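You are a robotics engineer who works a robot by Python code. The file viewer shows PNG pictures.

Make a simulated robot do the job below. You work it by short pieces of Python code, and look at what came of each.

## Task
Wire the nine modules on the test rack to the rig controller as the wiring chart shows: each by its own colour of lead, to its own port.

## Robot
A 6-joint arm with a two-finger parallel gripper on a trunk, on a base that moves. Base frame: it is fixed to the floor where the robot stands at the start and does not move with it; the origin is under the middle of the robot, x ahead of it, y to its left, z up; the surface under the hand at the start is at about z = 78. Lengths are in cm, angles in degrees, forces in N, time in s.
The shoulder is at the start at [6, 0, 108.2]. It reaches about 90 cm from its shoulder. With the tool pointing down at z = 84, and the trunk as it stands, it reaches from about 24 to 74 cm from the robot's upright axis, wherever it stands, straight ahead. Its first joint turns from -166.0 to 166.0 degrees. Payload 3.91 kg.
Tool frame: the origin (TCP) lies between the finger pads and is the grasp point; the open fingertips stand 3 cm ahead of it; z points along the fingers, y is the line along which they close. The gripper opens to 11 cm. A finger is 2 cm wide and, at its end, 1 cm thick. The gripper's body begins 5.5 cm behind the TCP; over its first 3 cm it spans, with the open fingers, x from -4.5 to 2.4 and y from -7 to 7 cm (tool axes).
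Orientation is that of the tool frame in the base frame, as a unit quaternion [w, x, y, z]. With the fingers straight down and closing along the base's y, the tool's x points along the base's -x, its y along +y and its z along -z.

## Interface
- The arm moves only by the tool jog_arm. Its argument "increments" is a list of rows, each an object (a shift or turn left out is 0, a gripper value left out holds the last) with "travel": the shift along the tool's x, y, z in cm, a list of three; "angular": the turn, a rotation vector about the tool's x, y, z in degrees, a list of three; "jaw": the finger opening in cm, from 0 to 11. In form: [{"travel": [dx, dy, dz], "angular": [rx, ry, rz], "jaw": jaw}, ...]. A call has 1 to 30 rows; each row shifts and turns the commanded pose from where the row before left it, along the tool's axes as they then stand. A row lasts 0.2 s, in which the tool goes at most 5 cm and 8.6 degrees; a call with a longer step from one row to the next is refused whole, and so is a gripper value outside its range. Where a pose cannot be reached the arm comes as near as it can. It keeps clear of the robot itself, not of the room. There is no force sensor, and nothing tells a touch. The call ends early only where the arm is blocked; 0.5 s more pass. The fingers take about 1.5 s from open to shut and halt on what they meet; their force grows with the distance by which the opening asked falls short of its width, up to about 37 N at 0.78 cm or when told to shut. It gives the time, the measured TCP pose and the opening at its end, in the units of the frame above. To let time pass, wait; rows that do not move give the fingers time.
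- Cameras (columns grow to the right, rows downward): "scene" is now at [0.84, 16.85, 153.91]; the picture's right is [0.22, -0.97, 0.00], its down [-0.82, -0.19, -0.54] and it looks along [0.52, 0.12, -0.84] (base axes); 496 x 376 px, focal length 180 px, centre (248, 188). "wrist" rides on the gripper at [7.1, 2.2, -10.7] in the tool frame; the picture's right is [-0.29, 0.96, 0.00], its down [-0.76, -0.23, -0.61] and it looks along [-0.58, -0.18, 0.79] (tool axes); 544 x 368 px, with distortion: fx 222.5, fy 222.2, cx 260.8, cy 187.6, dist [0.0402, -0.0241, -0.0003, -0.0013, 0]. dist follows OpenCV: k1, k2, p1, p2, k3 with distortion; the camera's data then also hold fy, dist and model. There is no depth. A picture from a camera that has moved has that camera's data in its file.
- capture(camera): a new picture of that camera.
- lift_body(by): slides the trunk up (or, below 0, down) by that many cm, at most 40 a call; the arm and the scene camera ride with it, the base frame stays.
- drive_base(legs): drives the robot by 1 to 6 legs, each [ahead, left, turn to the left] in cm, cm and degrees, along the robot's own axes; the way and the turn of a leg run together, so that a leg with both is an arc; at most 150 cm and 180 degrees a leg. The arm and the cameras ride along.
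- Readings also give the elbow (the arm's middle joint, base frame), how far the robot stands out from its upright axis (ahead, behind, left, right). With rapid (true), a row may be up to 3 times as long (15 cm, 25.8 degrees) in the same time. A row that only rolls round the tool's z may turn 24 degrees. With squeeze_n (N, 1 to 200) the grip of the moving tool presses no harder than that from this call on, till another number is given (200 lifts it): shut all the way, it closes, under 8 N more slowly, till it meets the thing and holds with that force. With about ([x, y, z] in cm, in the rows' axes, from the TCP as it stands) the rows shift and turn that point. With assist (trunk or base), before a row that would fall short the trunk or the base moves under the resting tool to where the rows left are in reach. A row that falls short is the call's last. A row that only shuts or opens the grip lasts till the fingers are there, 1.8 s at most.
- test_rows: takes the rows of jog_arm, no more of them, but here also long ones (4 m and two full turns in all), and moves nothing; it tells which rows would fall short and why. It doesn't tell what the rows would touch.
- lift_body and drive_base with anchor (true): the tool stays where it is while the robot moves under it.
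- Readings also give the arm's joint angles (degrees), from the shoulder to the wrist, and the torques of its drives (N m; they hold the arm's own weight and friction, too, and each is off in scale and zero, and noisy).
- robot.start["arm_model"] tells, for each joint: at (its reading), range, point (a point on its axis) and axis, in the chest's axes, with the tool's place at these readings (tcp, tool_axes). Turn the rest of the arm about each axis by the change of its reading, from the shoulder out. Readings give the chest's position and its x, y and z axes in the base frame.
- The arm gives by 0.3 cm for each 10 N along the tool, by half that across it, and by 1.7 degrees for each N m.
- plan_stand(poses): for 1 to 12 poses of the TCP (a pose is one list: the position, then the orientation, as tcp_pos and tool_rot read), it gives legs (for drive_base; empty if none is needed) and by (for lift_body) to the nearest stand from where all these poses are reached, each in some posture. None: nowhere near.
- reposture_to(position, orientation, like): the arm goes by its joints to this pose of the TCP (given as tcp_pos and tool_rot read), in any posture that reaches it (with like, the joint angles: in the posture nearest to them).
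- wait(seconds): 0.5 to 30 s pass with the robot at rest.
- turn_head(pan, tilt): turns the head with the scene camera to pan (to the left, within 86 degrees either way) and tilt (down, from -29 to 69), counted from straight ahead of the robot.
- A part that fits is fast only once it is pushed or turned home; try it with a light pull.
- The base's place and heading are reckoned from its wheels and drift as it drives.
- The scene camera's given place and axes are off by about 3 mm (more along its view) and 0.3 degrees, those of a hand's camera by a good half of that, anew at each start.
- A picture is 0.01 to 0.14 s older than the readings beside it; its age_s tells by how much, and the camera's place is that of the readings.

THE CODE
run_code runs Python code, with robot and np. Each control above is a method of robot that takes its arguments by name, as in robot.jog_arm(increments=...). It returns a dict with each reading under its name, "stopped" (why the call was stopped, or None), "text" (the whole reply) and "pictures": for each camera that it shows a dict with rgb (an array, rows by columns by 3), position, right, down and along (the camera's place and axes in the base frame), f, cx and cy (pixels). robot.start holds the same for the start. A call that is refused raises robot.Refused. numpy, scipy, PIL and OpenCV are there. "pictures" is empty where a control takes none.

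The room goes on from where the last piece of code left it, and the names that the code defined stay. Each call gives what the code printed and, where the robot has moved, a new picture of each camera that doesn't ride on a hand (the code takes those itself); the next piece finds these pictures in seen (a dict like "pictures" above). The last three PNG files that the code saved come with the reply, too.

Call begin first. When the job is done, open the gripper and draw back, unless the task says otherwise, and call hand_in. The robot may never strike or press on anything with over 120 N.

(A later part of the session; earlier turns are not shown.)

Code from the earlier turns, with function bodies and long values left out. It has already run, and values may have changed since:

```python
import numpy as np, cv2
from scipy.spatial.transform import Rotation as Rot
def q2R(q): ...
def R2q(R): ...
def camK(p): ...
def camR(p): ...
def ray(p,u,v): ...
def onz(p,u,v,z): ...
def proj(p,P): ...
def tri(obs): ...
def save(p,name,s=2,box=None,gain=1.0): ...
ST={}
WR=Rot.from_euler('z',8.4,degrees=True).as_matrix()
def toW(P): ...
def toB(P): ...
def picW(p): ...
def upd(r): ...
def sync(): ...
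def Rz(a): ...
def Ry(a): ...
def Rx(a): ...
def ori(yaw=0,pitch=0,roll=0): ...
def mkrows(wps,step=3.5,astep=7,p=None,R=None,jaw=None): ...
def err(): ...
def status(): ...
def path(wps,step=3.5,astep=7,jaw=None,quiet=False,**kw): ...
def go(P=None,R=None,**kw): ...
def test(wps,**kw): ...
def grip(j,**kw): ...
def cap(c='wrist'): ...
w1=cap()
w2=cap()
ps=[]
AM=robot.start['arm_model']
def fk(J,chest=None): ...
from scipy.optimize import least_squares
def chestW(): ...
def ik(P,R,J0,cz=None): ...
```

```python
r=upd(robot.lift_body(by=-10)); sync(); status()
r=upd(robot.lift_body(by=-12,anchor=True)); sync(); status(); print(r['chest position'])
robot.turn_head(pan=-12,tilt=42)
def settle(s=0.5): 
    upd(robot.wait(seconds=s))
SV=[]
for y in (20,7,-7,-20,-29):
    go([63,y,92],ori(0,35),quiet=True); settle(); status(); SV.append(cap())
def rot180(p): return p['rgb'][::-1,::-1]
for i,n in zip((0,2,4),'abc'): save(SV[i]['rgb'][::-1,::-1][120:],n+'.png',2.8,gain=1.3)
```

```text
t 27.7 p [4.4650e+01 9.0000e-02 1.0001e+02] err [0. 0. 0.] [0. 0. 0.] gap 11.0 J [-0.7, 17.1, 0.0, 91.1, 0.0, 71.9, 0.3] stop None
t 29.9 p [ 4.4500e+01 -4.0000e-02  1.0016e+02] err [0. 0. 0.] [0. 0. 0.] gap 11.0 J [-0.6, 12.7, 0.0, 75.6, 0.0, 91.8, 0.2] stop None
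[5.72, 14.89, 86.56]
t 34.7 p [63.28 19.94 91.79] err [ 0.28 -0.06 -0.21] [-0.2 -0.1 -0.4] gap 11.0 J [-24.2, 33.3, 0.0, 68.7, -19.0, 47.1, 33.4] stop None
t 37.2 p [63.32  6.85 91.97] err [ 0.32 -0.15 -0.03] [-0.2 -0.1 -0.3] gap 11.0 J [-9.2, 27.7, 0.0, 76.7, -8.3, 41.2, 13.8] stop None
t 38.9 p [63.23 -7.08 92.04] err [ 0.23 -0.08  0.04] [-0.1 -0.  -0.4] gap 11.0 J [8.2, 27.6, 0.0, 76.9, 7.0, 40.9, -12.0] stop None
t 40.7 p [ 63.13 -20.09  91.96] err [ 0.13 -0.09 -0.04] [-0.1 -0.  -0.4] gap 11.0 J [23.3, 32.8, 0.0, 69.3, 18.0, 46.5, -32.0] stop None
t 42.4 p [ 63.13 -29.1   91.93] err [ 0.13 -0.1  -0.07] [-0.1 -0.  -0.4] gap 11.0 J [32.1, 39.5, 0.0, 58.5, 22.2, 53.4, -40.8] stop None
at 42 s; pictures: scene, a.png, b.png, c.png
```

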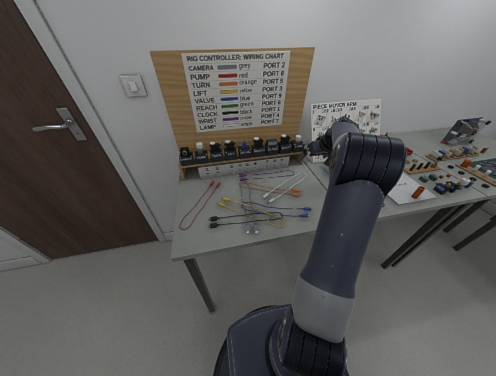

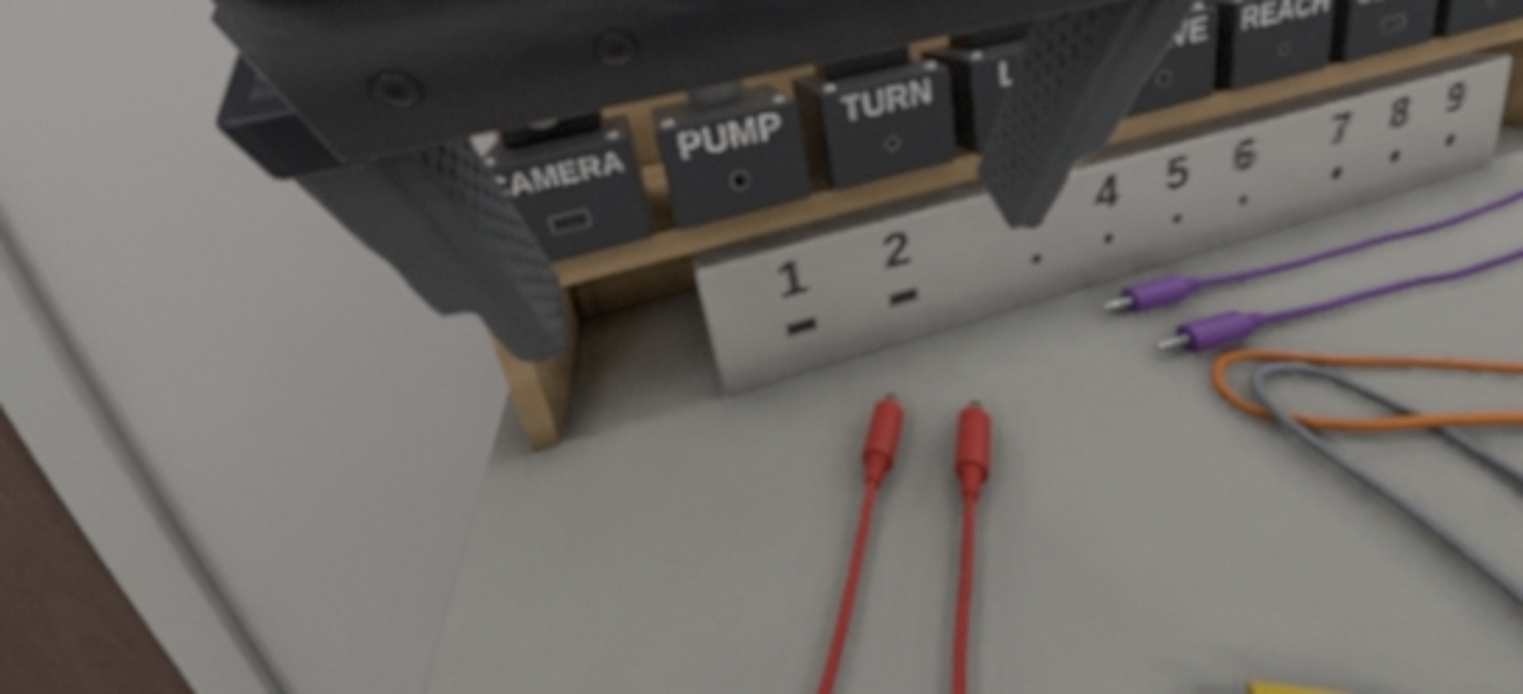

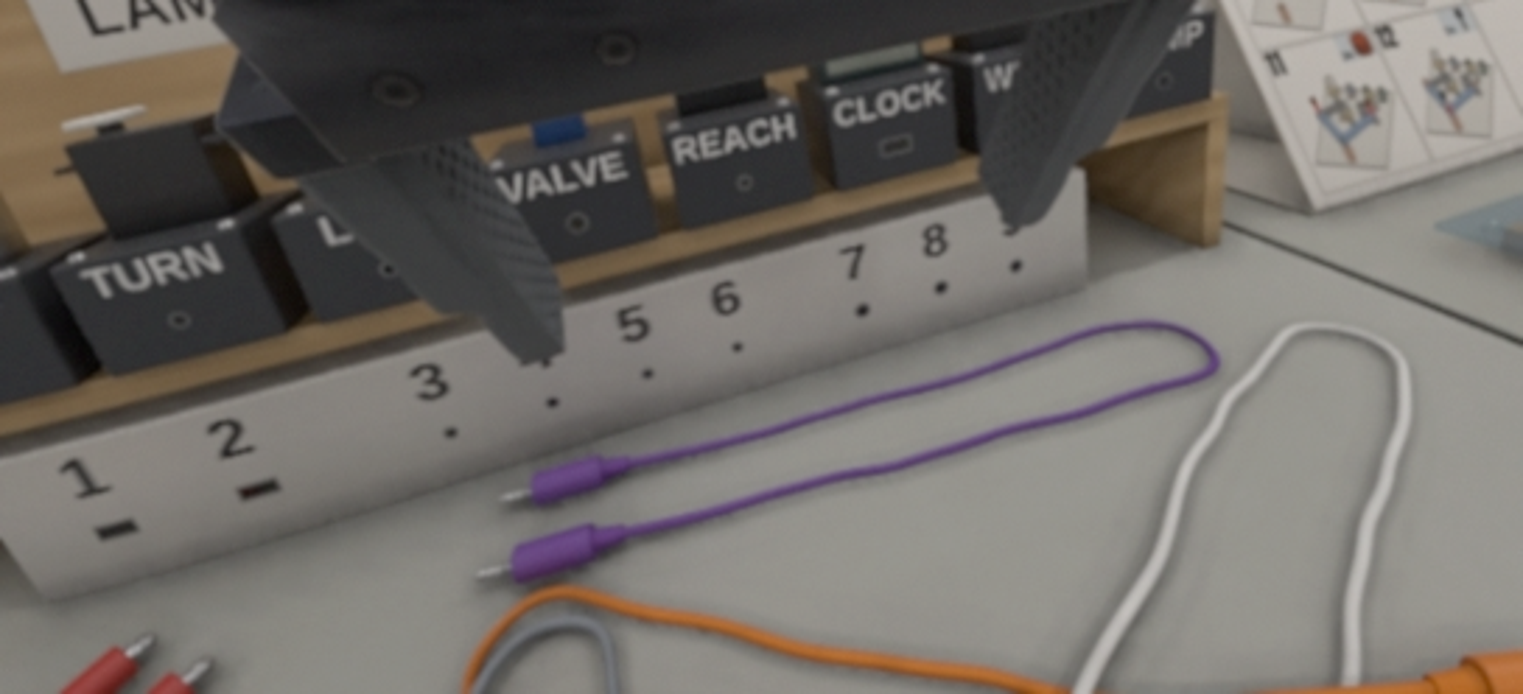

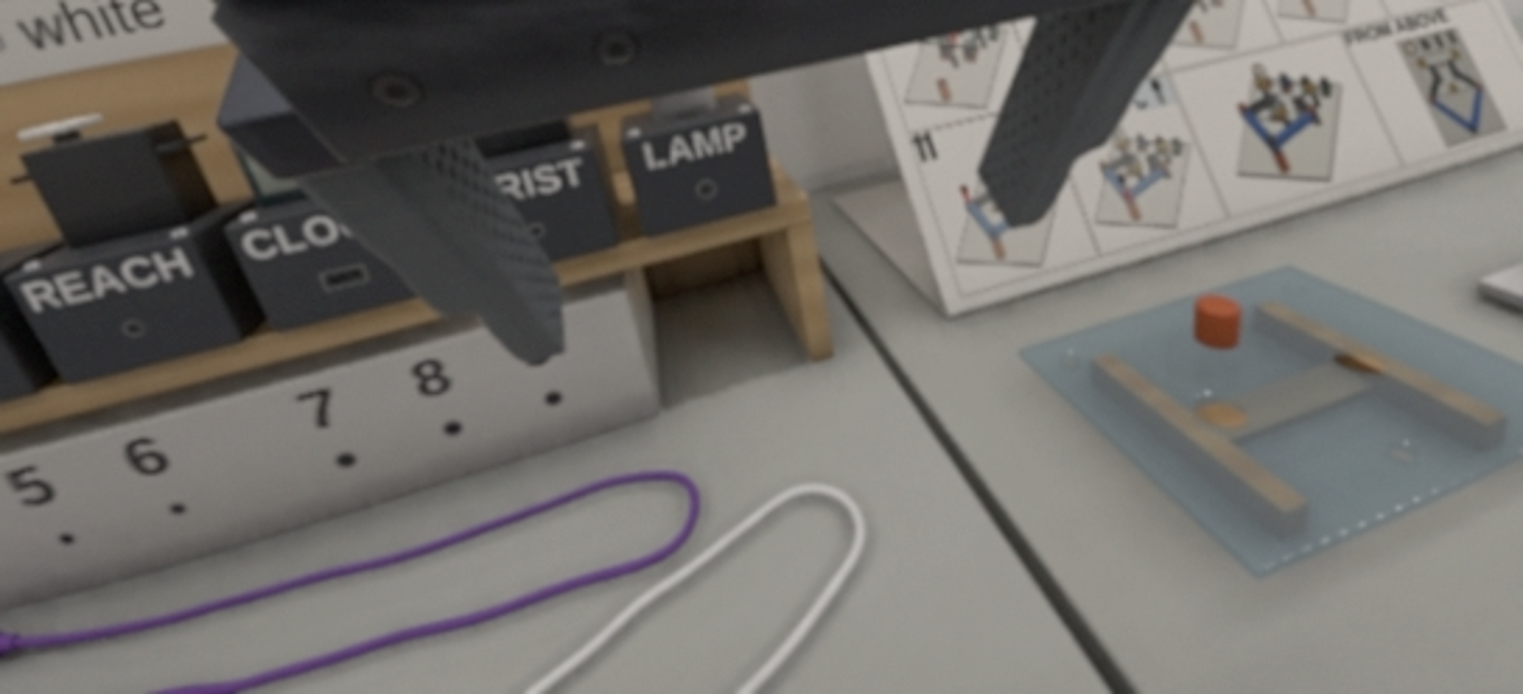

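```python
def d2p(X,Y,s=2.8,r0=120): return 543-((X+.5)/s-.5), 367-(r0+(Y+.5)/s-.5)
A,B,C=SV[0],SV[2],SV[4]
man={'1':[(A,802,326),(B,116,531)],'2':[(A,903,297),(B,258,490)],'3':[(A,1036,259),(B,450,433)],'4':[(A,1108,238),(B,552,402)],
'5':[(A,1177,218),(B,647,373),(C,67,539)],'6':[(A,1244,200),(B,738,347),(C,178,509)],'7':[(A,1337,173),(B,862,310),(C,346,460)],'8':[(A,1395,156),(B,941,287),(C,452,429)],'9':[(A,1450,140),(B,1016,266),(C,553,398)],
'TURN':[(A,892,143),(B,180,320)],'VALVE':[(A,1163,77),(B,577,222)],'REACH':[(A,1285,48),(B,744,182),(C,134,328)],'CLOCK':[(A,1392,23),(B,896,145),(C,344,277)],'LAMP':[(B,1164,80),(C,706,189)],
'cl':[(A,726,393),(B,48,601)],'cr':[(B,1085,289),(C,661,411)],'legr':[(B,1219,243),(C,830,356)],'ctl':[(A,695,264),(B,-1,-1)][:1]*0+[(B,1086,170),(C,628,272)]}
PT={}
for k,o in man.items():
    X,e=tri([(p,*d2p(x,y)) for p,x,y in o]); PT[k]=X; print(k,X.round(2),e)
```

```text
1 [75.66 18.17 80.52] [array([-0. , -0.1]), array([0. , 0.1])]
2 [75.7  13.19 80.53] [array([0. , 0.1]), array([ 0. , -0.1])]
3 [75.71  6.18 80.56] [array([0. , 0.1]), array([ 0. , -0.1])]
4 [75.73  2.16 80.59] [array([0., 0.]), array([ 0., -0.])]
5 [75.73 -1.83 80.62] [array([ 0. , -0.1]), array([-0.1, -0.1]), array([0.1, 0.3])]
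6 [75.71 -5.87 80.61] [array([0. , 0.1]), array([ 0.1, -0. ]), array([-0.,  0.])]
7 [ 75.77 -11.83  80.63] [array([ 0.2, -0. ]), array([-0.2,  0. ]), array([ 0.2, -0. ])]
8 [ 75.79 -15.83  80.64] [array([ 0. , -0.1]), array([-0.1, -0. ]), array([0.1, 0.1])]
9 [ 75.83 -19.84  80.63] [array([ 0.2, -0.1]), array([-0.2,  0.2]), array([ 0.2, -0.2])]
TURN [75.79 12.8  88.03] [array([-0. , -0.2]), array([0.1, 0.2])]
VALVE [75.77 -0.83 88.13] [array([-0. , -0.2]), array([0.1, 0.2])]
REACH [75.73 -7.62 88.15] [array([ 0.2, -0.3]), array([-0.2,  0.4]), array([ 0.4, -0.1])]
CLOCK [ 75.84 -14.41  88.13] [array([-0.1, -0.1]), array([0.2, 0.2]), array([-0.1, -0.1])]
LAMP [ 75.97 -28.06  88.13] [array([0.1, 0.2]), array([-0. , -0.2])]
cl [75.88 22.15 78.07] [array([-0. , -0.2]), array([0. , 0.2])]
cr [ 76.32 -23.89  77.96] [array([0.3, 0.6]), array([-0.1, -0.7])]
legr [ 76.37 -32.14  78.22] [array([0. , 0.1]), array([ 0. , -0.1])]
ctl [ 76.4  -24.08  84.78] [array([0.8, 2.6]), array([-0.5, -3. ])]
at 42 s; pictures: none, as the robot has not moved
```

```python
CV=list(SV)
for P,o in [([66,12,88],(0,35,0)),([66,0,88],(-25,35,0)),([66,-4,88],(25,35,0)),([66,-10,88],(0,35,30)),([66,-12,90],(0,30,-35)),([66,2,89],(0,15,0)),([66,4,90],(0,50,0)),([68,-14,86],(0,35,0)),([68,3,86],(0,35,0)),([68,16,86],(0,35,0))]:
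    go(P,ori(*o),quiet=True); settle(); status(); CV.append(cap())
def ortho(p,O,ex,ey,w,h,res):
    # O: top-left corner; ex: direction of columns; ey: direction of rows
    a,b=np.meshgrid((np.arange(int(w/res))+.5)*res,(np.arange(int(h/res))+.5)*res)
    P=np.array(O,float)+a[...,None]*np.array(ex,float)+b[...,None]*np.array(ey,float)
    c=(P-p['position'])@camR(p); K,d=camK(p)
    z=np.maximum(c[...,2],1e-3); x=c[...,0]/z;y=c[...,1]/z; r2=x*x+y*y
    k=1+d[0]*r2+d[1]*r2*r2
    xd=x*k+2*d[2]*x*y+d[3]*(r2+2*x*x); yd=y*k+d[2]*(r2+2*y*y)+2*d[3]*x*y
    u=(K[0,0]*xd+K[0,2]);v=(K[1,1]*yd+K[1,2]); bad=(r2>3.2)|(c[...,2]<0.1); u[bad]=-50;v[bad]=-50
    return cv2.remap(p['rgb'],u.astype(np.float32),v.astype(np.float32),cv2.INTER_CUBIC)
ims=[ortho(p,[75.72,24,85],[0,-1,0],[0,0,-1],50,7,0.04) for p in CV[5:]]
save(np.vstack(ims[:5]),'a.png',1); save(np.vstack(ims[5:]),'b.png',1)
```

```text
t 46.2 p [66.37 12.06 88.  ] err [ 0.37  0.06 -0.  ] [-0.1 -0.  -0.4] gap 11.0 J [-14.5, 36.0, 0.0, 71.3, -13.4, 39.3, 22.4] stop None
t 48.7 p [66.28  0.13 87.87] err [ 0.28  0.13 -0.13] [ 0.  -0.3 -0.1] gap 11.0 J [-6.4, 35.7, 0.0, 72.2, -25.6, 43.9, 45.6] stop None
t 51.1 p [66.21 -3.93 87.9 ] err [ 0.21  0.07 -0.1 ] [-0.2 -0.  -0.2] gap 11.0 J [9.7, 36.2, 0.0, 71.2, 26.8, 45.8, -49.1] stop None
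t 53.7 p [ 66.25 -10.02  87.88] err [ 0.25 -0.02 -0.12] [-0.1 -0.2 -0.2] gap 11.0 J [11.1, 34.9, 0.0, 73.4, 10.5, 37.4, 12.3] stop None
t 56.5 p [ 66.07 -11.94  89.91] err [ 0.07  0.06 -0.09] [-0.4 -0.1 -0.3] gap 11.0 J [12.8, 36.1, 0.0, 65.9, 8.0, 48.8, -51.6] stop None
t 58.7 p [66.22  2.14 88.77] err [ 0.22  0.14 -0.23] [-0.6 -0.  -0. ] gap 11.0 J [-2.9, 41.5, 0.0, 55.4, -1.4, 67.9, 3.1] stop None
t 61.3 p [66.19  4.03 89.81] err [ 0.19  0.03 -0.19] [-0.4 -0.  -0.5] gap 11.0 J [-5.9, 29.6, 0.0, 84.7, -17.7, 16.6, 20.7] stop None
t 64.0 p [ 68.2  -14.08  86.12] err [ 0.2  -0.08  0.12] [-0.3 -0.4  0.1] gap 11.0 J [15.0, 40.1, 0.0, 68.3, 13.8, 37.9, -23.6] stop None
t 66.6 p [68.19  2.97 86.02] err [ 0.19 -0.03  0.02] [-0.3 -0.4  0.1] gap 11.0 J [-4.0, 37.7, 0.0, 72.4, -4.3, 34.6, 6.5] stop None
t 68.3 p [68.2  15.89 85.78] err [ 0.2  -0.11 -0.22] [-0.3 -0.4  0.1] gap 11.0 J [-18.0, 41.5, 0.0, 66.6, -16.7, 39.2, 27.7] stop None
at 68 s; pictures: scene, a.png, b.png
```

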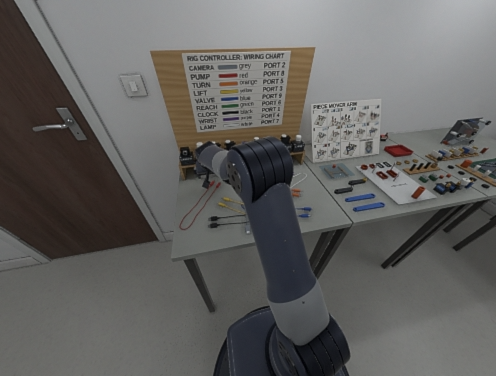

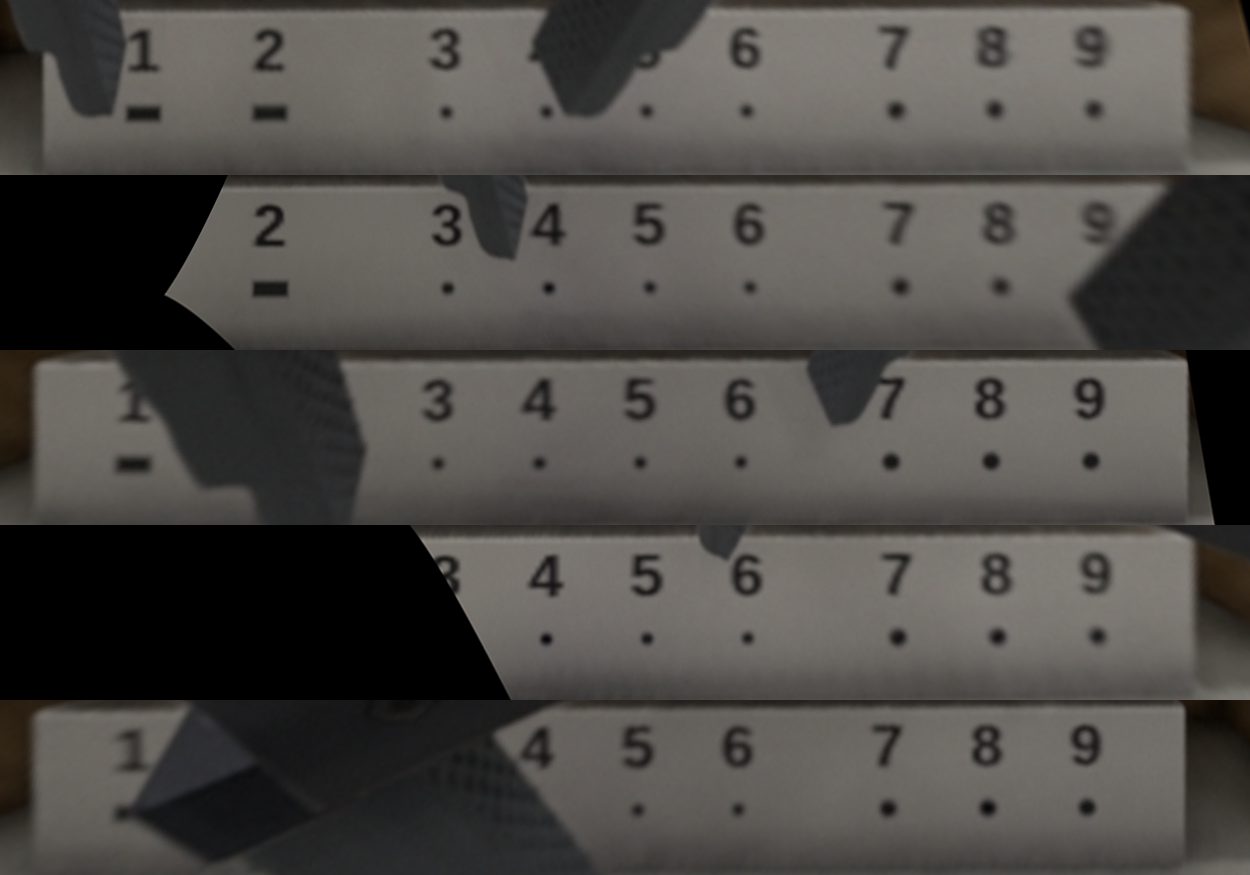

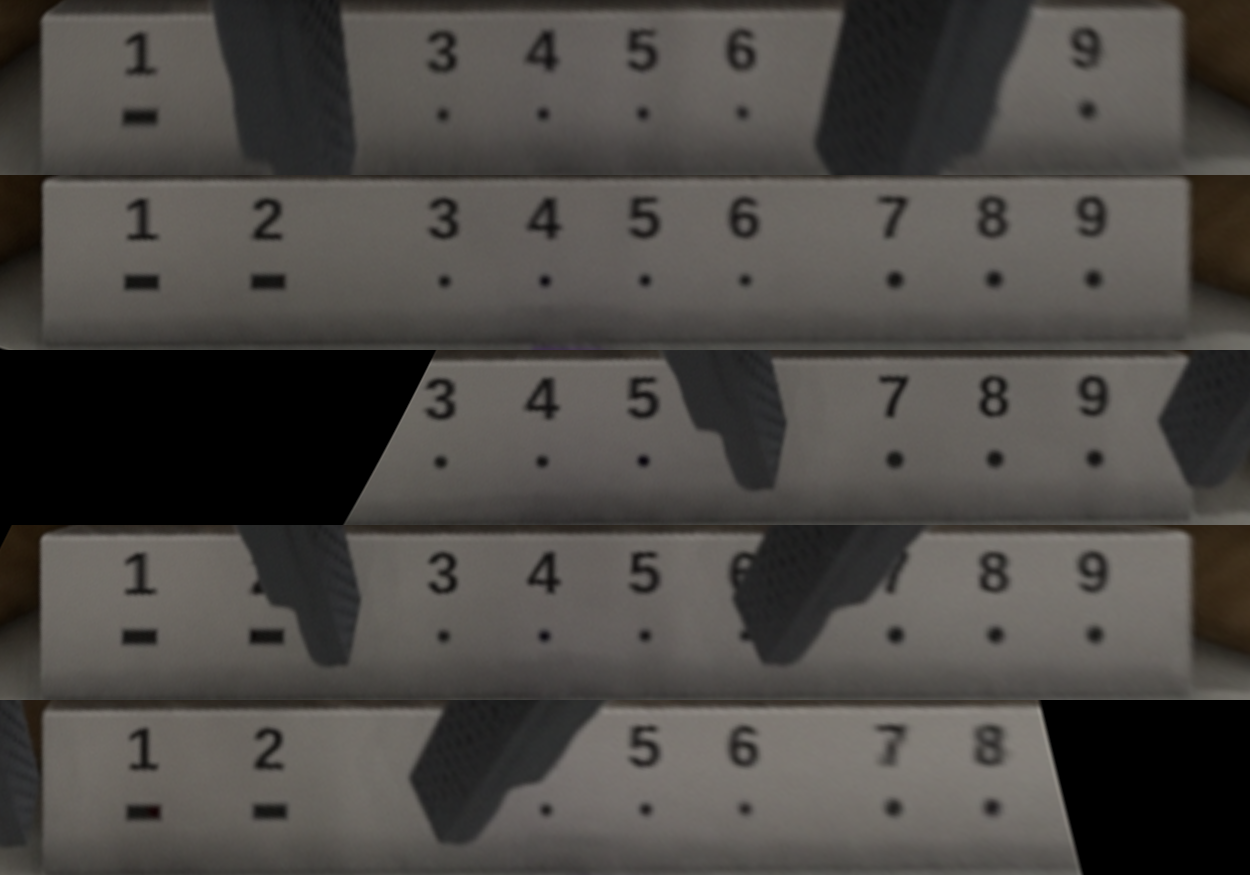

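```python
PY={1:19,2:14,3:7,4:3,5:-1,6:-5,7:-11,8:-15,9:-19}
def portblob(p,C,usb=False,dbg=False):
    w,h=(2.6,1.6) if usb else (1.7,1.6); res=0.02
    C=np.array(C,float)
    for it in range(2):
        im=ortho(p,C+[0,w/2,h/2],[0,-1,0],[0,0,-1],w,h,res).astype(float).mean(2)
        H,Wd=im.shape; yy,xx=np.mgrid[:H,:Wd]
        b=(yy<6)|(yy>=H-6)|(xx<6)|(xx>=Wd-6)
        A=np.c_[np.ones(b.sum()),xx[b],yy[b]]; co=np.linalg.lstsq(A,im[b],rcond=None)[0]
        bg=co[0]+co[1]*xx+co[2]*yy
        if bg.mean()<50: return None
        d=1-im/bg
        if it==1 and np.abs(d[b]).max()>0.2: return None
        if d.max()<0.25: return None
        wt=np.clip(d-0.3*d.max(),0,0.5*d.max())
        cx=(wt*(xx+.5)).sum()/wt.sum()*res; cy=(wt*(yy+.5)).sum()/wt.sum()*res
        C=C+[0,w/2-cx,h/2-cy]
    return C
OBS=[]
for i,p in enumerate(CV):
    for k in PY:
        c=portblob(p,[75.72,PY[k]-0.83,80.55],k<3)
        if c is not None: OBS.append((i,k,proj(p,c)[0]))
print(len(OBS))
# nominal mount
for p in CV[:3]:
    print(p['R'].T@(p['position']-p['tcp']), (p['R'].T@camR(p)).round(4).ravel())
def corr(p,x):
    q=dict(p); Rc=camR(p); q['position']=p['position']+Rc@x[:3]; Rn=Rc@Rot.from_rotvec(x[3:6]).as_matrix()
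    q['right'],q['down'],q['along']=Rn.T; return q
def portP(k,x): return np.array(x[:3])+Rot.from_rotvec([x[4],0,x[3]]).as_matrix()@np.array([0,PY[k],0.])
def res(x):
    qs=[corr(p,x[:6]) for p in CV]
    return np.concatenate([proj(qs[i],portP(k,x[6:]))[0]-uv for i,k,uv in OBS])
x0=np.r_[np.zeros(6),75.72,-0.83,80.55,0,0]
s=least_squares(res,x0,loss='soft_l1',f_scale=0.5)
print(res(x0).std(),s.fun.std(),s.x.round(4))
e=s.fun.reshape(-1,2); ii=np.array([o[0] for o in OBS])
for i in range(len(CV)): print(i,(ii==i).sum(),e[ii==i].mean(0).round(2),e[ii==i].std(0).round(2))
print(np.sqrt(np.diag(np.linalg.inv(s.jac.T@s.jac))).round(4)*s.fun.std())
```

```text
107
[  7.15260603   2.16351528 -10.62623304] [-0.288  -0.7622 -0.5798  0.9576 -0.2286 -0.1752  0.001  -0.6058  0.7957]
[  7.28403324   2.20088022 -10.69214132] [-0.2894 -0.7611 -0.5805  0.9573 -0.2294 -0.1766  0.0012 -0.6068  0.7949]
[  7.10861306   2.13148794 -10.46639764] [-0.2889 -0.7605 -0.5816  0.9573 -0.2288 -0.1764  0.0012 -0.6077  0.7941]
0.9640855099886575 0.47602804712452457 [ 4.01000e-02  1.50000e-02 -3.31900e-01  6.60000e-03  6.00000e-04
 -1.30000e-03  7.52771e+01 -6.30100e-01  8.06075e+01  8.10000e-03
  1.00000e-04]
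0 9 [-0.23 -0.03] [0.08 0.14]
1 9 [0.41 0.67] [0.18 0.21]
2 9 [ 0.66 -0.11] [0.54 0.12]
3 7 [-0.71 -0.68] [0.11 0.15]
4 5 [0.5 0. ] [0.11 0.13]
5 7 [0.17 0.21] [0.08 0.07]
6 7 [-0.03  0.27] [0.23 0.15]
7 8 [0.39 0.83] [0.25 0.19]
8 6 [-0.08  0.11] [0.06 0.07]
9 5 [-0.3  -0.22] [0.06 0.19]
10 6 [-0.7  -0.02] [0.45 0.07]
11 9 [-0.07 -0.92] [0.1  0.03]
12 6 [0.14 0.09] [0.28 0.29]
13 7 [0.06 0.03] [0.36 0.04]
14 7 [-0.4  -0.32] [0.21 0.15]
[0.03793944 0.06493023 0.03784423 0.00180891 0.00099966 0.00061884
 0.02732401 0.02937093 0.05079219 0.00133288 0.00099966]
at 68 s; pictures: none, as the robot has not moved
```

```python
CMD=[([63,y,92],(0,35,0)) for y in (20,7,-7,-20,-29)]+[([66,12,88],(0,35,0)),([66,0,88],(-25,35,0)),([66,-4,88],(25,35,0)),([66,-10,88],(0,35,30)),([66,-12,90],(0,30,-35)),([66,2,89],(0,15,0)),([66,4,90],(0,50,0)),([68,-14,86],(0,35,0)),([68,3,86],(0,35,0)),([68,16,86],(0,35,0))]
mp=np.array([p['R'].T@(p['position']-p['tcp']) for p in CV]); print(mp.mean(0),mp.std(0))
mR=Rot.from_matrix([p['R'].T@camR(p) for p in CV]); MR=mR.mean().as_matrix(); MP=mp.mean(0)
print(np.degrees((mR.mean().inv()*mR).as_rotvec()).std(0))
def withpose(p,P,R):
    q=dict(p); q['position']=np.array(P)+R@MP; q['right'],q['down'],q['along']=(R@MR).T; return q
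for name,Vs in [('cam',CV),('tcp',[withpose(p,p['tcp'],p['R']) for p in CV]),('cmd',[withpose(p,P,ori(*o)) for p,(P,o) in zip(CV,CMD)])]:
    def res(x):
        qs=[corr(p,x[:6]) for p in Vs]
        return np.concatenate([proj(qs[i],portP(k,x[6:]))[0]-uv for i,k,uv in OBS])
    s=least_squares(res,x0); print(name,s.fun.std(),s.x.round(4))
d=np.array([p['position']-withpose(p,P,ori(*o))['position'] for p,(P,o) in zip(CV,CMD)]); print(d.round(2))
print(ST['r']['text'])
```

```text
[  7.18940428   2.16083693 -10.58964864] [0.1008805  0.04393358 0.0638576 ]
[0.06463569 0.08183546 0.07665659]
cam 0.4737326326787235 [ 1.75000e-02  1.60000e-02 -3.52200e-01  6.00000e-03  8.00000e-04
 -1.10000e-03  7.52678e+01 -6.45000e-01  8.06223e+01  7.80000e-03
 -2.00000e-04]
tcp 0.4741936117113926 [-1.08400e-01 -3.63500e-01 -2.81400e-01 -6.40000e-03  3.90000e-03
  1.70000e-03  7.53794e+01 -6.91300e-01  8.05056e+01  9.60000e-03
  7.00000e-04]
cmd 0.7270579750189835 [ 1.87700e-01 -1.65000e-01 -4.29700e-01 -4.40000e-03 -5.50000e-03
 -1.20000e-03  7.50430e+01 -5.96400e-01  8.07591e+01  4.70000e-03
 -5.00000e-04]
[[ 0.3   0.05 -0.19]
 [ 0.19 -0.04 -0.03]
 [ 0.38 -0.02 -0.02]
 [ 0.18  0.03 -0.04]
 [ 0.13 -0.08  0.08]
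 [ 0.35  0.1  -0.06]
 [ 0.24  0.16 -0.23]
 [ 0.12  0.08 -0.16]
 [ 0.2  -0.   -0.18]
 [ 0.23  0.25 -0.08]
 [ 0.28  0.28 -0.23]
 [ 0.28  0.12 -0.03]
 [ 0.08  0.01 -0.06]
 [ 0.09  0.06 -0.13]
 [ 0.14 -0.09 -0.42]]
t: 68.3
tcp_pos: [71.03, 40.79, 85.78]
tool_rot: [0.303, -0.071, 0.95, 0.02]
finger_gap: 11.0
joint angles: [-18.0, 41.5, 0.0, 66.6, -16.7, 39.2, 27.7]
joint torques: [2.11, -18.37, 0.49, -6.88, -0.14, -0.76, 0.08]
elbow: [31.52, 25.61, 115.82]
trunk travel left (down, up): [-30.2, 28.8]
robot x, y, heading: [5.89, 15.11, 8.2]
stands out: [70.8, 29.6, 29.6, 29.6]
chest position: [5.76, 14.93, 86.56]
chest axes: [[0.9898, 0.1425, -0.001], [-0.1425, 0.9898, -0.0008], [0.0008, 0.001, 1.0]]
head pan, tilt: [-12.0, 41.9]
at 68 s; pictures: none, as the robot has not moved
```

```python
go([58,22,90],ori(0,10))
FG=[]
for g in (11,7,4,2,1.1,0):
    grip(g); settle(); p=cap(); p['gap']=ST['gap']; FG.append(p); print(ST['gap'])
t=[p['rgb'][::-1,::-1][130:290,100:440] for p in FG]
save(np.vstack([np.hstack(t[0:2]),np.hstack(t[2:4]),np.hstack(t[4:6])]),'a.png',2.2,gain=1.5)
save(FG[3]['rgb'][::-1,::-1][140:260,220:380],'b.png',8,gain=1.6)
sc=cap('scene')
```

```text
t 69.6 p [58.24 21.84 90.05] err [ 0.24 -0.16  0.05] [-0.3 -0.2 -0.1] gap 11.0 J [-24.7, 38.7, 0.0, 57.5, -4.5, 74.8, 25.4] stop None
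11.0
7.0
4.01
1.97
1.1
0.02
at 77 s; pictures: scene, a.png, b.png
```

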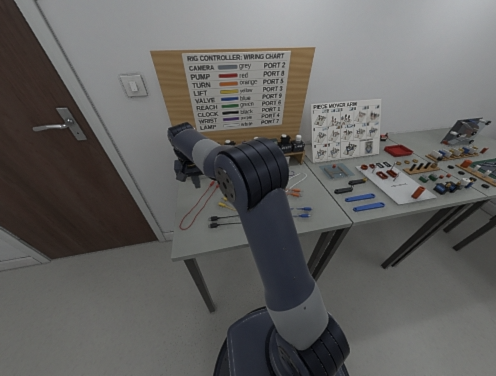

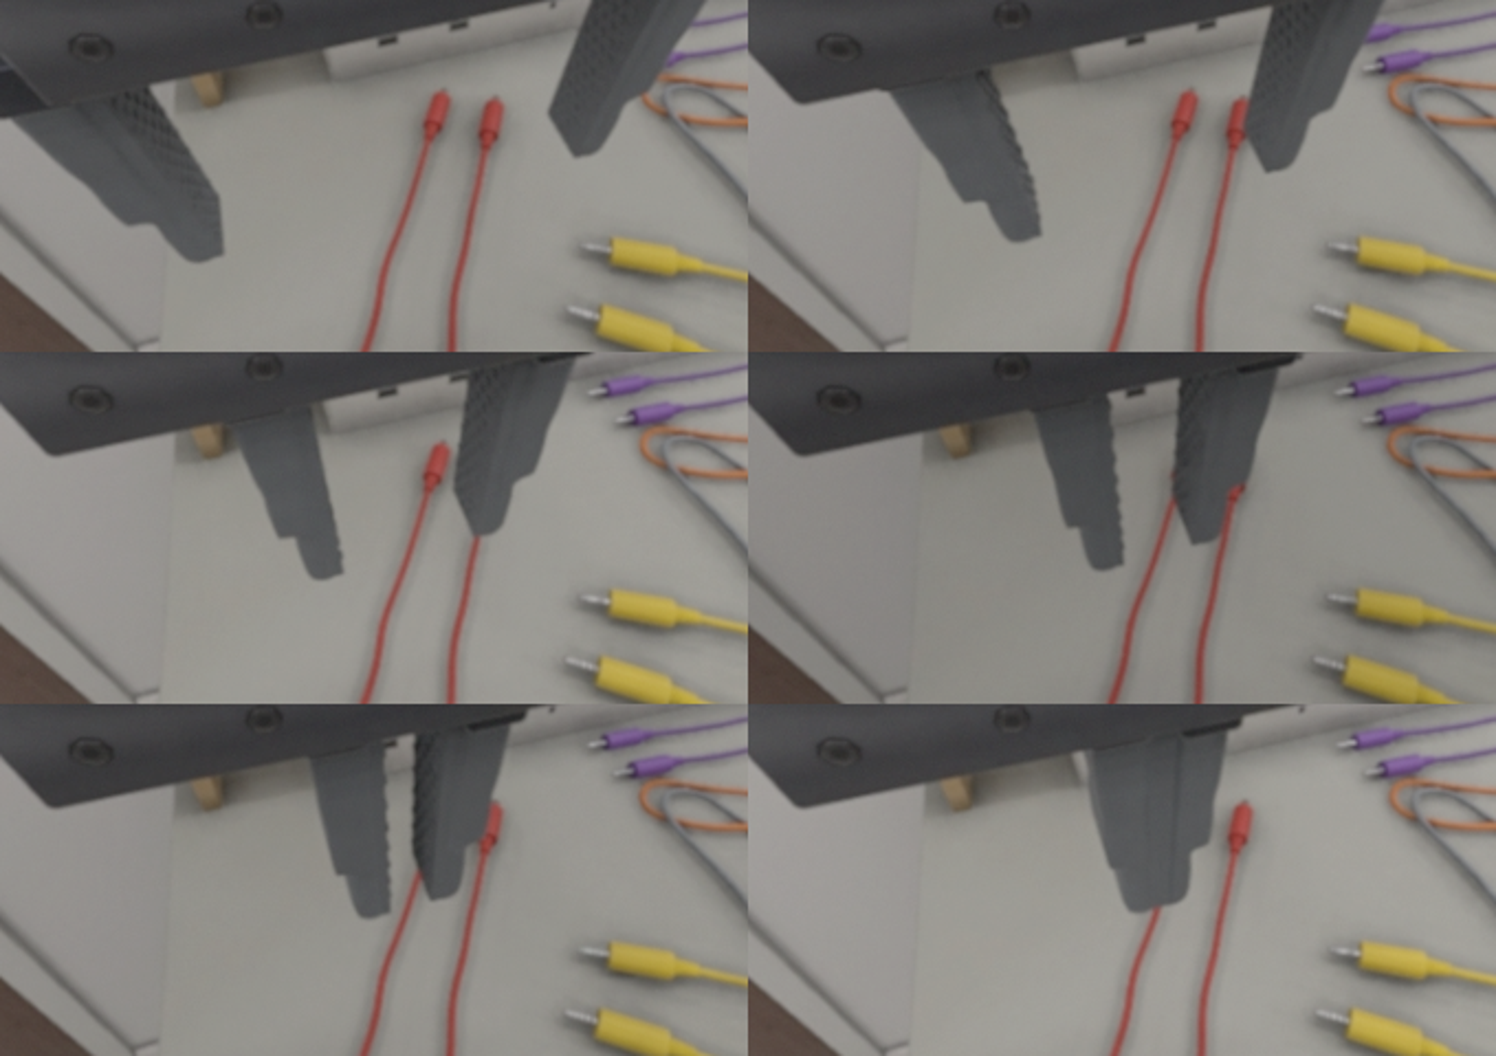

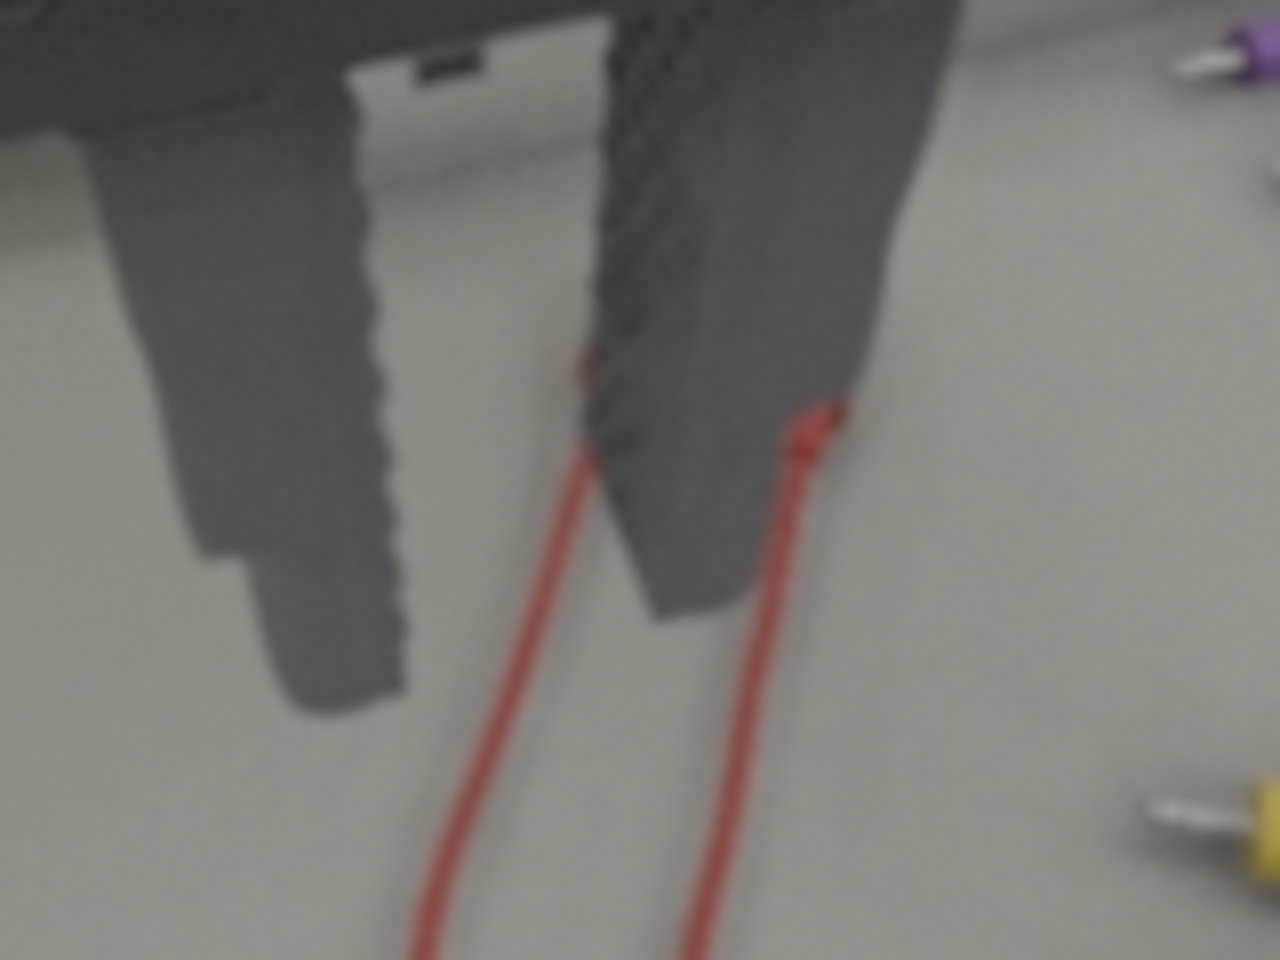

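```python
MP0=np.array([7.14,2.17,-10.66])
allp=CV+FG
mp=np.array([p['R'].T@(p['position']-p['tcp']) for p in allp]); print(mp.mean(0),mp.std(0)); print(mp[-6:].round(2))
def avgpose(p):
    R1=camR(p)@MR.T; R1=Rot.from_matrix(R1); Rm=Rot.concatenate([R1,Rot.from_matrix(p['R'])]).mean().as_matrix()
    P=0.5*(p['position']-Rm@MP+p['tcp']); return P,Rm
Vs=[withpose(p,*avgpose(p)) for p in CV]
def res(x):
    qs=[corr(p,x[:6]) for p in Vs]
    return np.concatenate([proj(qs[i],portP(k,x[6:]))[0]-uv for i,k,uv in OBS])
s=least_squares(res,x0); print(s.fun.std(),s.x.round(4))
# finger corners
def fl(X,Y,ox,oy): return 543-(100+(X-ox+.5)/2.2-.5),367-(130+(Y-oy+.5)/2.2-.5)
def f8(X,Y): return 543-(220+(X+.5)/8-.5),367-(140+(Y+.5)/8-.5)
FO=[(1,5.5,fl(224,253,0,0)),(-1,5.5,fl(219,196,0,0)),(1,-5.5,fl(578,157,0,0)),(-1,-5.5,fl(549,112,0,0)),(1,3.5,fl(1042,235,748,0)),(1,-3.5,fl(1268,172,748,0)),
(1,2,fl(343,573,0,352)),(1,-2,fl(477,536,0,352)),(-1,-2,fl(455,488,0,352)),(1,.99,f8(407,692)),(1,-.99,f8(657,623)),(-1,-.99,f8(583,425))]
for nm,xc in (('none',np.zeros(6)),('ba',s.x[:6])):
    tc=corr(withpose(CV[0],np.zeros(3),np.eye(3)),xc)
    print(nm,tc['position'].round(2))
    for sx in (1,-1):
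        ob=[]
        for a,y,uv in FO:
            if a==sx:
                q=dict(tc); q['position']=tc['position']-[0,y,0]; ob.append((q,*uv))
        X,e=tri(ob); print(sx,X.round(3),np.array(e).std())
```

```text
[  7.18730189   2.19511673 -10.56757556] [0.09525491 0.06925479 0.06936846]
[[  7.15   2.25 -10.5 ]
 [  7.18   2.28 -10.47]
 [  7.18   2.28 -10.48]
 [  7.13   2.32 -10.48]
 [  7.11   2.34 -10.55]
 [  7.35   2.21 -10.61]]
0.3269922254097945 [-4.61000e-02 -1.74500e-01 -3.11700e-01 -0.00000e+00  2.40000e-03
  3.00000e-04  7.53265e+01 -6.65500e-01  8.05578e+01  8.90000e-03
  4.00000e-04]
none [  7.19   2.16 -10.59]
1 [ 0.915 -0.05   2.622] 0.7625768403905274
-1 [-1.042 -0.112  2.717] 0.7729812416870153
ba [  7.52   2.21 -10.73]
1 [1.23  0.036 2.485] 0.7548799573442124
-1 [-0.727 -0.023  2.578] 0.8207275735589733
at 77 s; pictures: none, as the robot has not moved
```

```python
XC=s.x[:6].copy(); RK=s.x[6:].copy()
def fixp(p):
    P,Rm=avgpose(p); q=corr(withpose(p,P,Rm),XC); q['tcp']=P; q['R']=Rm; q['raw']={k:p[k] for k in ('position','right','down','along','tcp','R')}; return q
TC=corr(withpose(CV[0],np.zeros(3),np.eye(3)),XC)
def capw(n=1):
    p=cap()
    if n>1:
        acc=p['rgb'].astype(float)
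        for i in range(n-1): acc+=cap()['rgb']
        p['rgb']=(acc/n).round().astype(np.uint8)
    q=fixp(p); q['gap']=ST['gap']; q['cp']=ST['cp'].copy(); q['cR']=ST['cR'].copy(); return q
ZT=78.06
def pmask(gap=11):
    m=np.full((368,544),255,np.uint8)
    def poly(pts): 
        uv=proj(TC,pts).astype(np.int32); cv2.fillConvexPoly(m,cv2.convexHull(uv),0)
    for sg in (1,-1):
        poly([[x,sg*(gap/2+y),z] for x in (-1.2,1.4) for y,z in ((-.15,3),(1.2,3),(2.0,1.2),(2.6,-5),(-.15,-5))])
    body=np.array([[60,200],[100,175],[180,178],[372,190],[430,180],[470,200],[485,260],[543,330],[543,367],[0,367],[20,330]]); 
    body=np.array([[543-x/2.5,367-y/2.5] for x,y in [(0,0),(0,90),(170,300),(180,425),(250,475),(330,452),(900,335),(1120,300),(1200,150),(1290,0)]]).astype(np.int32)
    cv2.fillPoly(m,[body],0); return cv2.erode(m,np.ones((3,3),np.uint8))
def mosaic(ps,z=None,x1=78,x0=33,y1=36,y0=-36,res=0.05):
    z=ZT+0.4 if z is None else z
    acc=0;wt=0
    a,b=np.meshgrid(y1-(np.arange(int((y1-y0)/res))+.5)*res,x1-(np.arange(int((x1-x0)/res))+.5)*res)
    for p in ps:
        im=ortho(p,[x1,y1,z],[0,-1,0],[-1,0,0],y1-y0,x1-x0,res).astype(np.float32)
        q=dict(p); q['rgb']=pmask(p.get('gap',11)); m=ortho(q,[x1,y1,z],[0,-1,0],[-1,0,0],y1-y0,x1-x0,res)>250
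        m=cv2.erode(m.astype(np.uint8),np.ones((5,5),np.uint8))
        c=p['position']; d2=(b-c[0])**2+(a-c[1])**2+(c[2]-z)**2
        w=m*(300/d2)**12; w=w[:im.shape[0],:im.shape[1]]
        med=np.median(im[m>0].mean(1)) if m.any() else 1
        acc=acc+im*(140/med)*w[...,None]; wt=wt+w
    return np.clip(acc/(wt[...,None]+1e-30),0,255).astype(np.uint8)
def grid(im,x1,y1,res,step=5):
    im=im.copy(); H,Wd=im.shape[:2]
    for x in np.arange(np.floor(x1/step)*step,x1-H*res,-step):
        r=int((x1-x)/res); cv2.line(im,(0,r),(8,r),(255,255,0),1); cv2.putText(im,'%g'%x,(10,r+4),0,0.45,(255,255,0),1)
        for y in np.arange(np.floor(y1/step)*step,y1-Wd*res,-step):
            c=int((y1-y)/res); cv2.drawMarker(im,(c,r),(0,255,255),cv2.MARKER_CROSS,5,1)
    for y in np.arange(np.floor(y1/step)*step,y1-Wd*res,-step):
        c=int((y1-y)/res); cv2.putText(im,'%g'%y,(c-10,H-5),0,0.45,(255,255,0),1)
    return im
grip(11)
TV=[]
for P in [(66,20,96),(66,2,96),(66,-16,96),(54,-16,96),(54,2,96),(54,20,96),(42,20,96),(42,2,96),(42,-16,96)]:
    go(P,ori(0,0 if P[0]<60 else 8),quiet=True); settle(); TV.append(capw())
M=mosaic(TV); save(grid(M,78,36,0.05),'a.png',1)
```

```text
at 98 s; pictures: scene, a.png
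```

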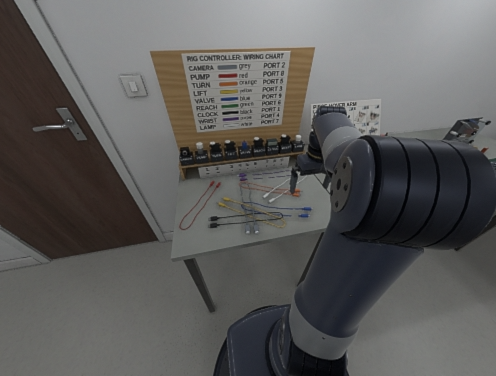

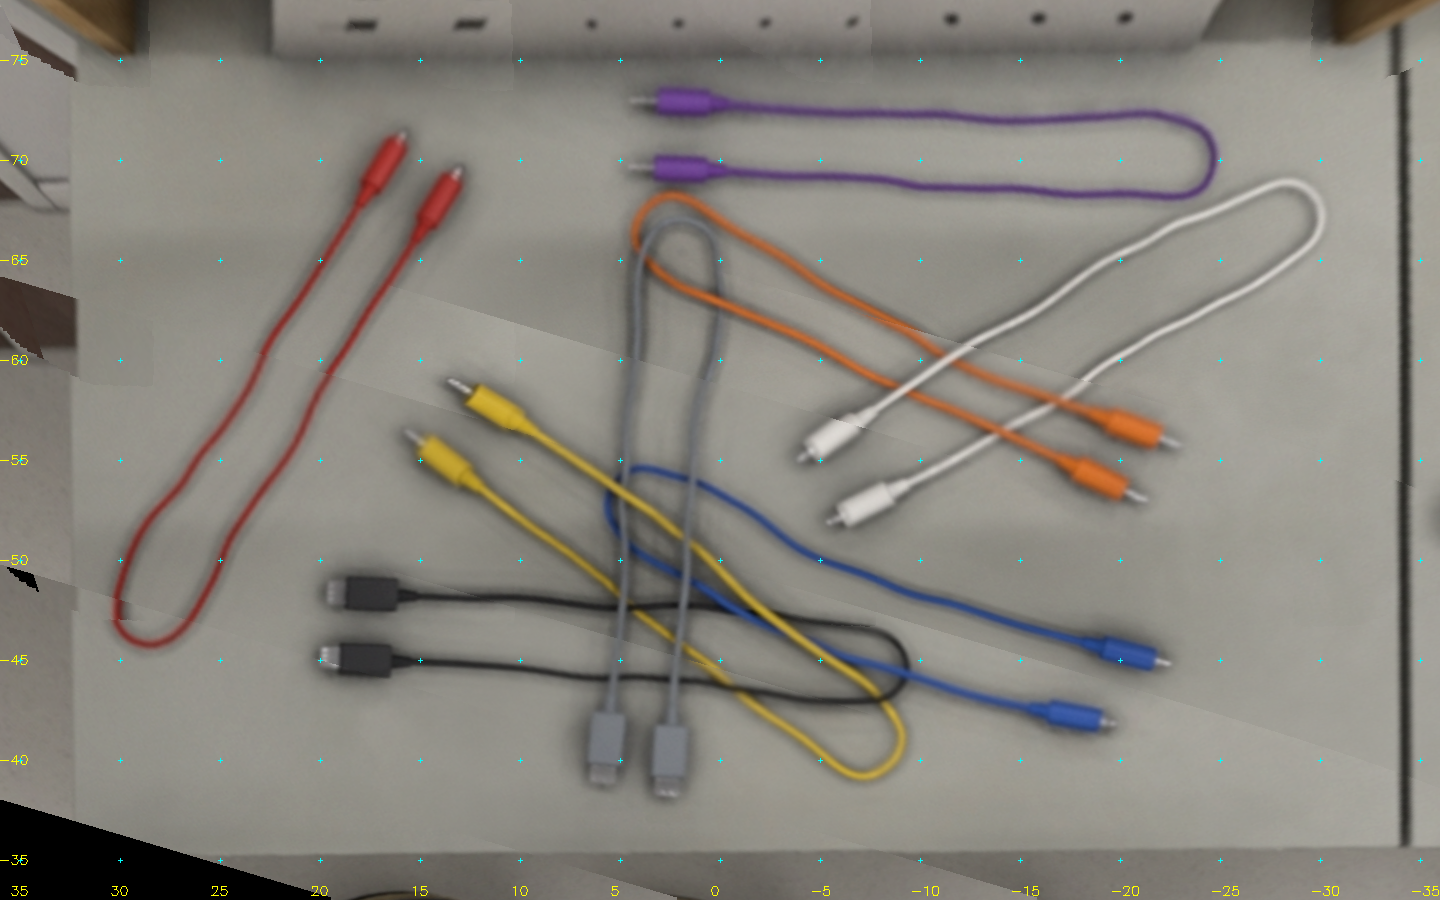

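```python
go([50,-5,104],ori(0,35),quiet=True)
go([58,0,116],ori(0,75)); settle(); pc=capw(3)
save(ortho(pc,[84,24,128],[0,-1,0],[0,0,-1],50,40,0.05),'a.png',1,gain=1.3)
go([55,8,100],ori(0,35),quiet=True)
go([70,15.8,83.5],ori(0,40)); settle(); pu=capw(6)
im1=ortho(pu,[75.2,20.5,82],[0,-1,0],[0,0,-1],10,3,0.008)
go([69,23,91],ori(0,40)); settle(); pu2=capw(6)
im2=ortho(pu2,[75.2,28.5,89.6],[0,-1,0],[0,0,-1],10,3,0.008)
save(np.vstack([im1,im2]),'b.png',1,gain=1.8)
go([55,17,92],ori(0,0),quiet=True)
go([43,17,84],ori(0,0)); settle(); pk=capw(6)
go([37.5,3,84],ori(0,0)); settle(); pg=capw(6)
i1=ortho(pk,[51,22,ZT+.8],[0,-1,0],[-1,0,0],9,9,0.0125); i2=ortho(pg,[45,8.5,ZT+.8],[0,-1,0],[-1,0,0],9,9,0.0125)
save(np.hstack([i1,i2]),'c.png',1,gain=1.5)
```

```text
t 101.8 p [5.8230e+01 9.0000e-02 1.1591e+02] err [ 0.23  0.09 -0.09] [-0.3 -0.1 -0.3] gap 10.98 J [-1.0, 2.9, 0.0, 85.3, -4.1, 16.8, 3.9] stop None
t 106.7 p [70.47 15.8  83.22] err [ 0.47  0.   -0.28] [-0.6  0.2 -0.3] gap 10.98 J [-17.8, 45.3, 0.0, 66.4, -22.5, 31.9, 32.9] stop None
t 108.3 p [69.24 23.13 90.61] err [ 0.24  0.13 -0.39] [-0.2  0.2 -0.3] gap 10.98 J [-25.3, 43.2, 0.0, 56.4, -22.8, 45.7, 36.2] stop None
t 111.8 p [43.18 16.97 83.81] err [ 0.18 -0.03 -0.19] [-0.5 -0.1 -0.4] gap 10.98 J [-25.1, 23.3, 0.0, 91.2, -0.5, 65.4, 25.5] stop None
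t 113.7 p [37.85  2.96 83.69] err [ 0.35 -0.04 -0.31] [-0.4 -0.2 -0.4] gap 10.98 J [-6.1, 10.6, 0.0, 107.7, -0.2, 61.5, 6.3] stop None
at 114 s; pictures: scene, a.png, b.png, c.png
```

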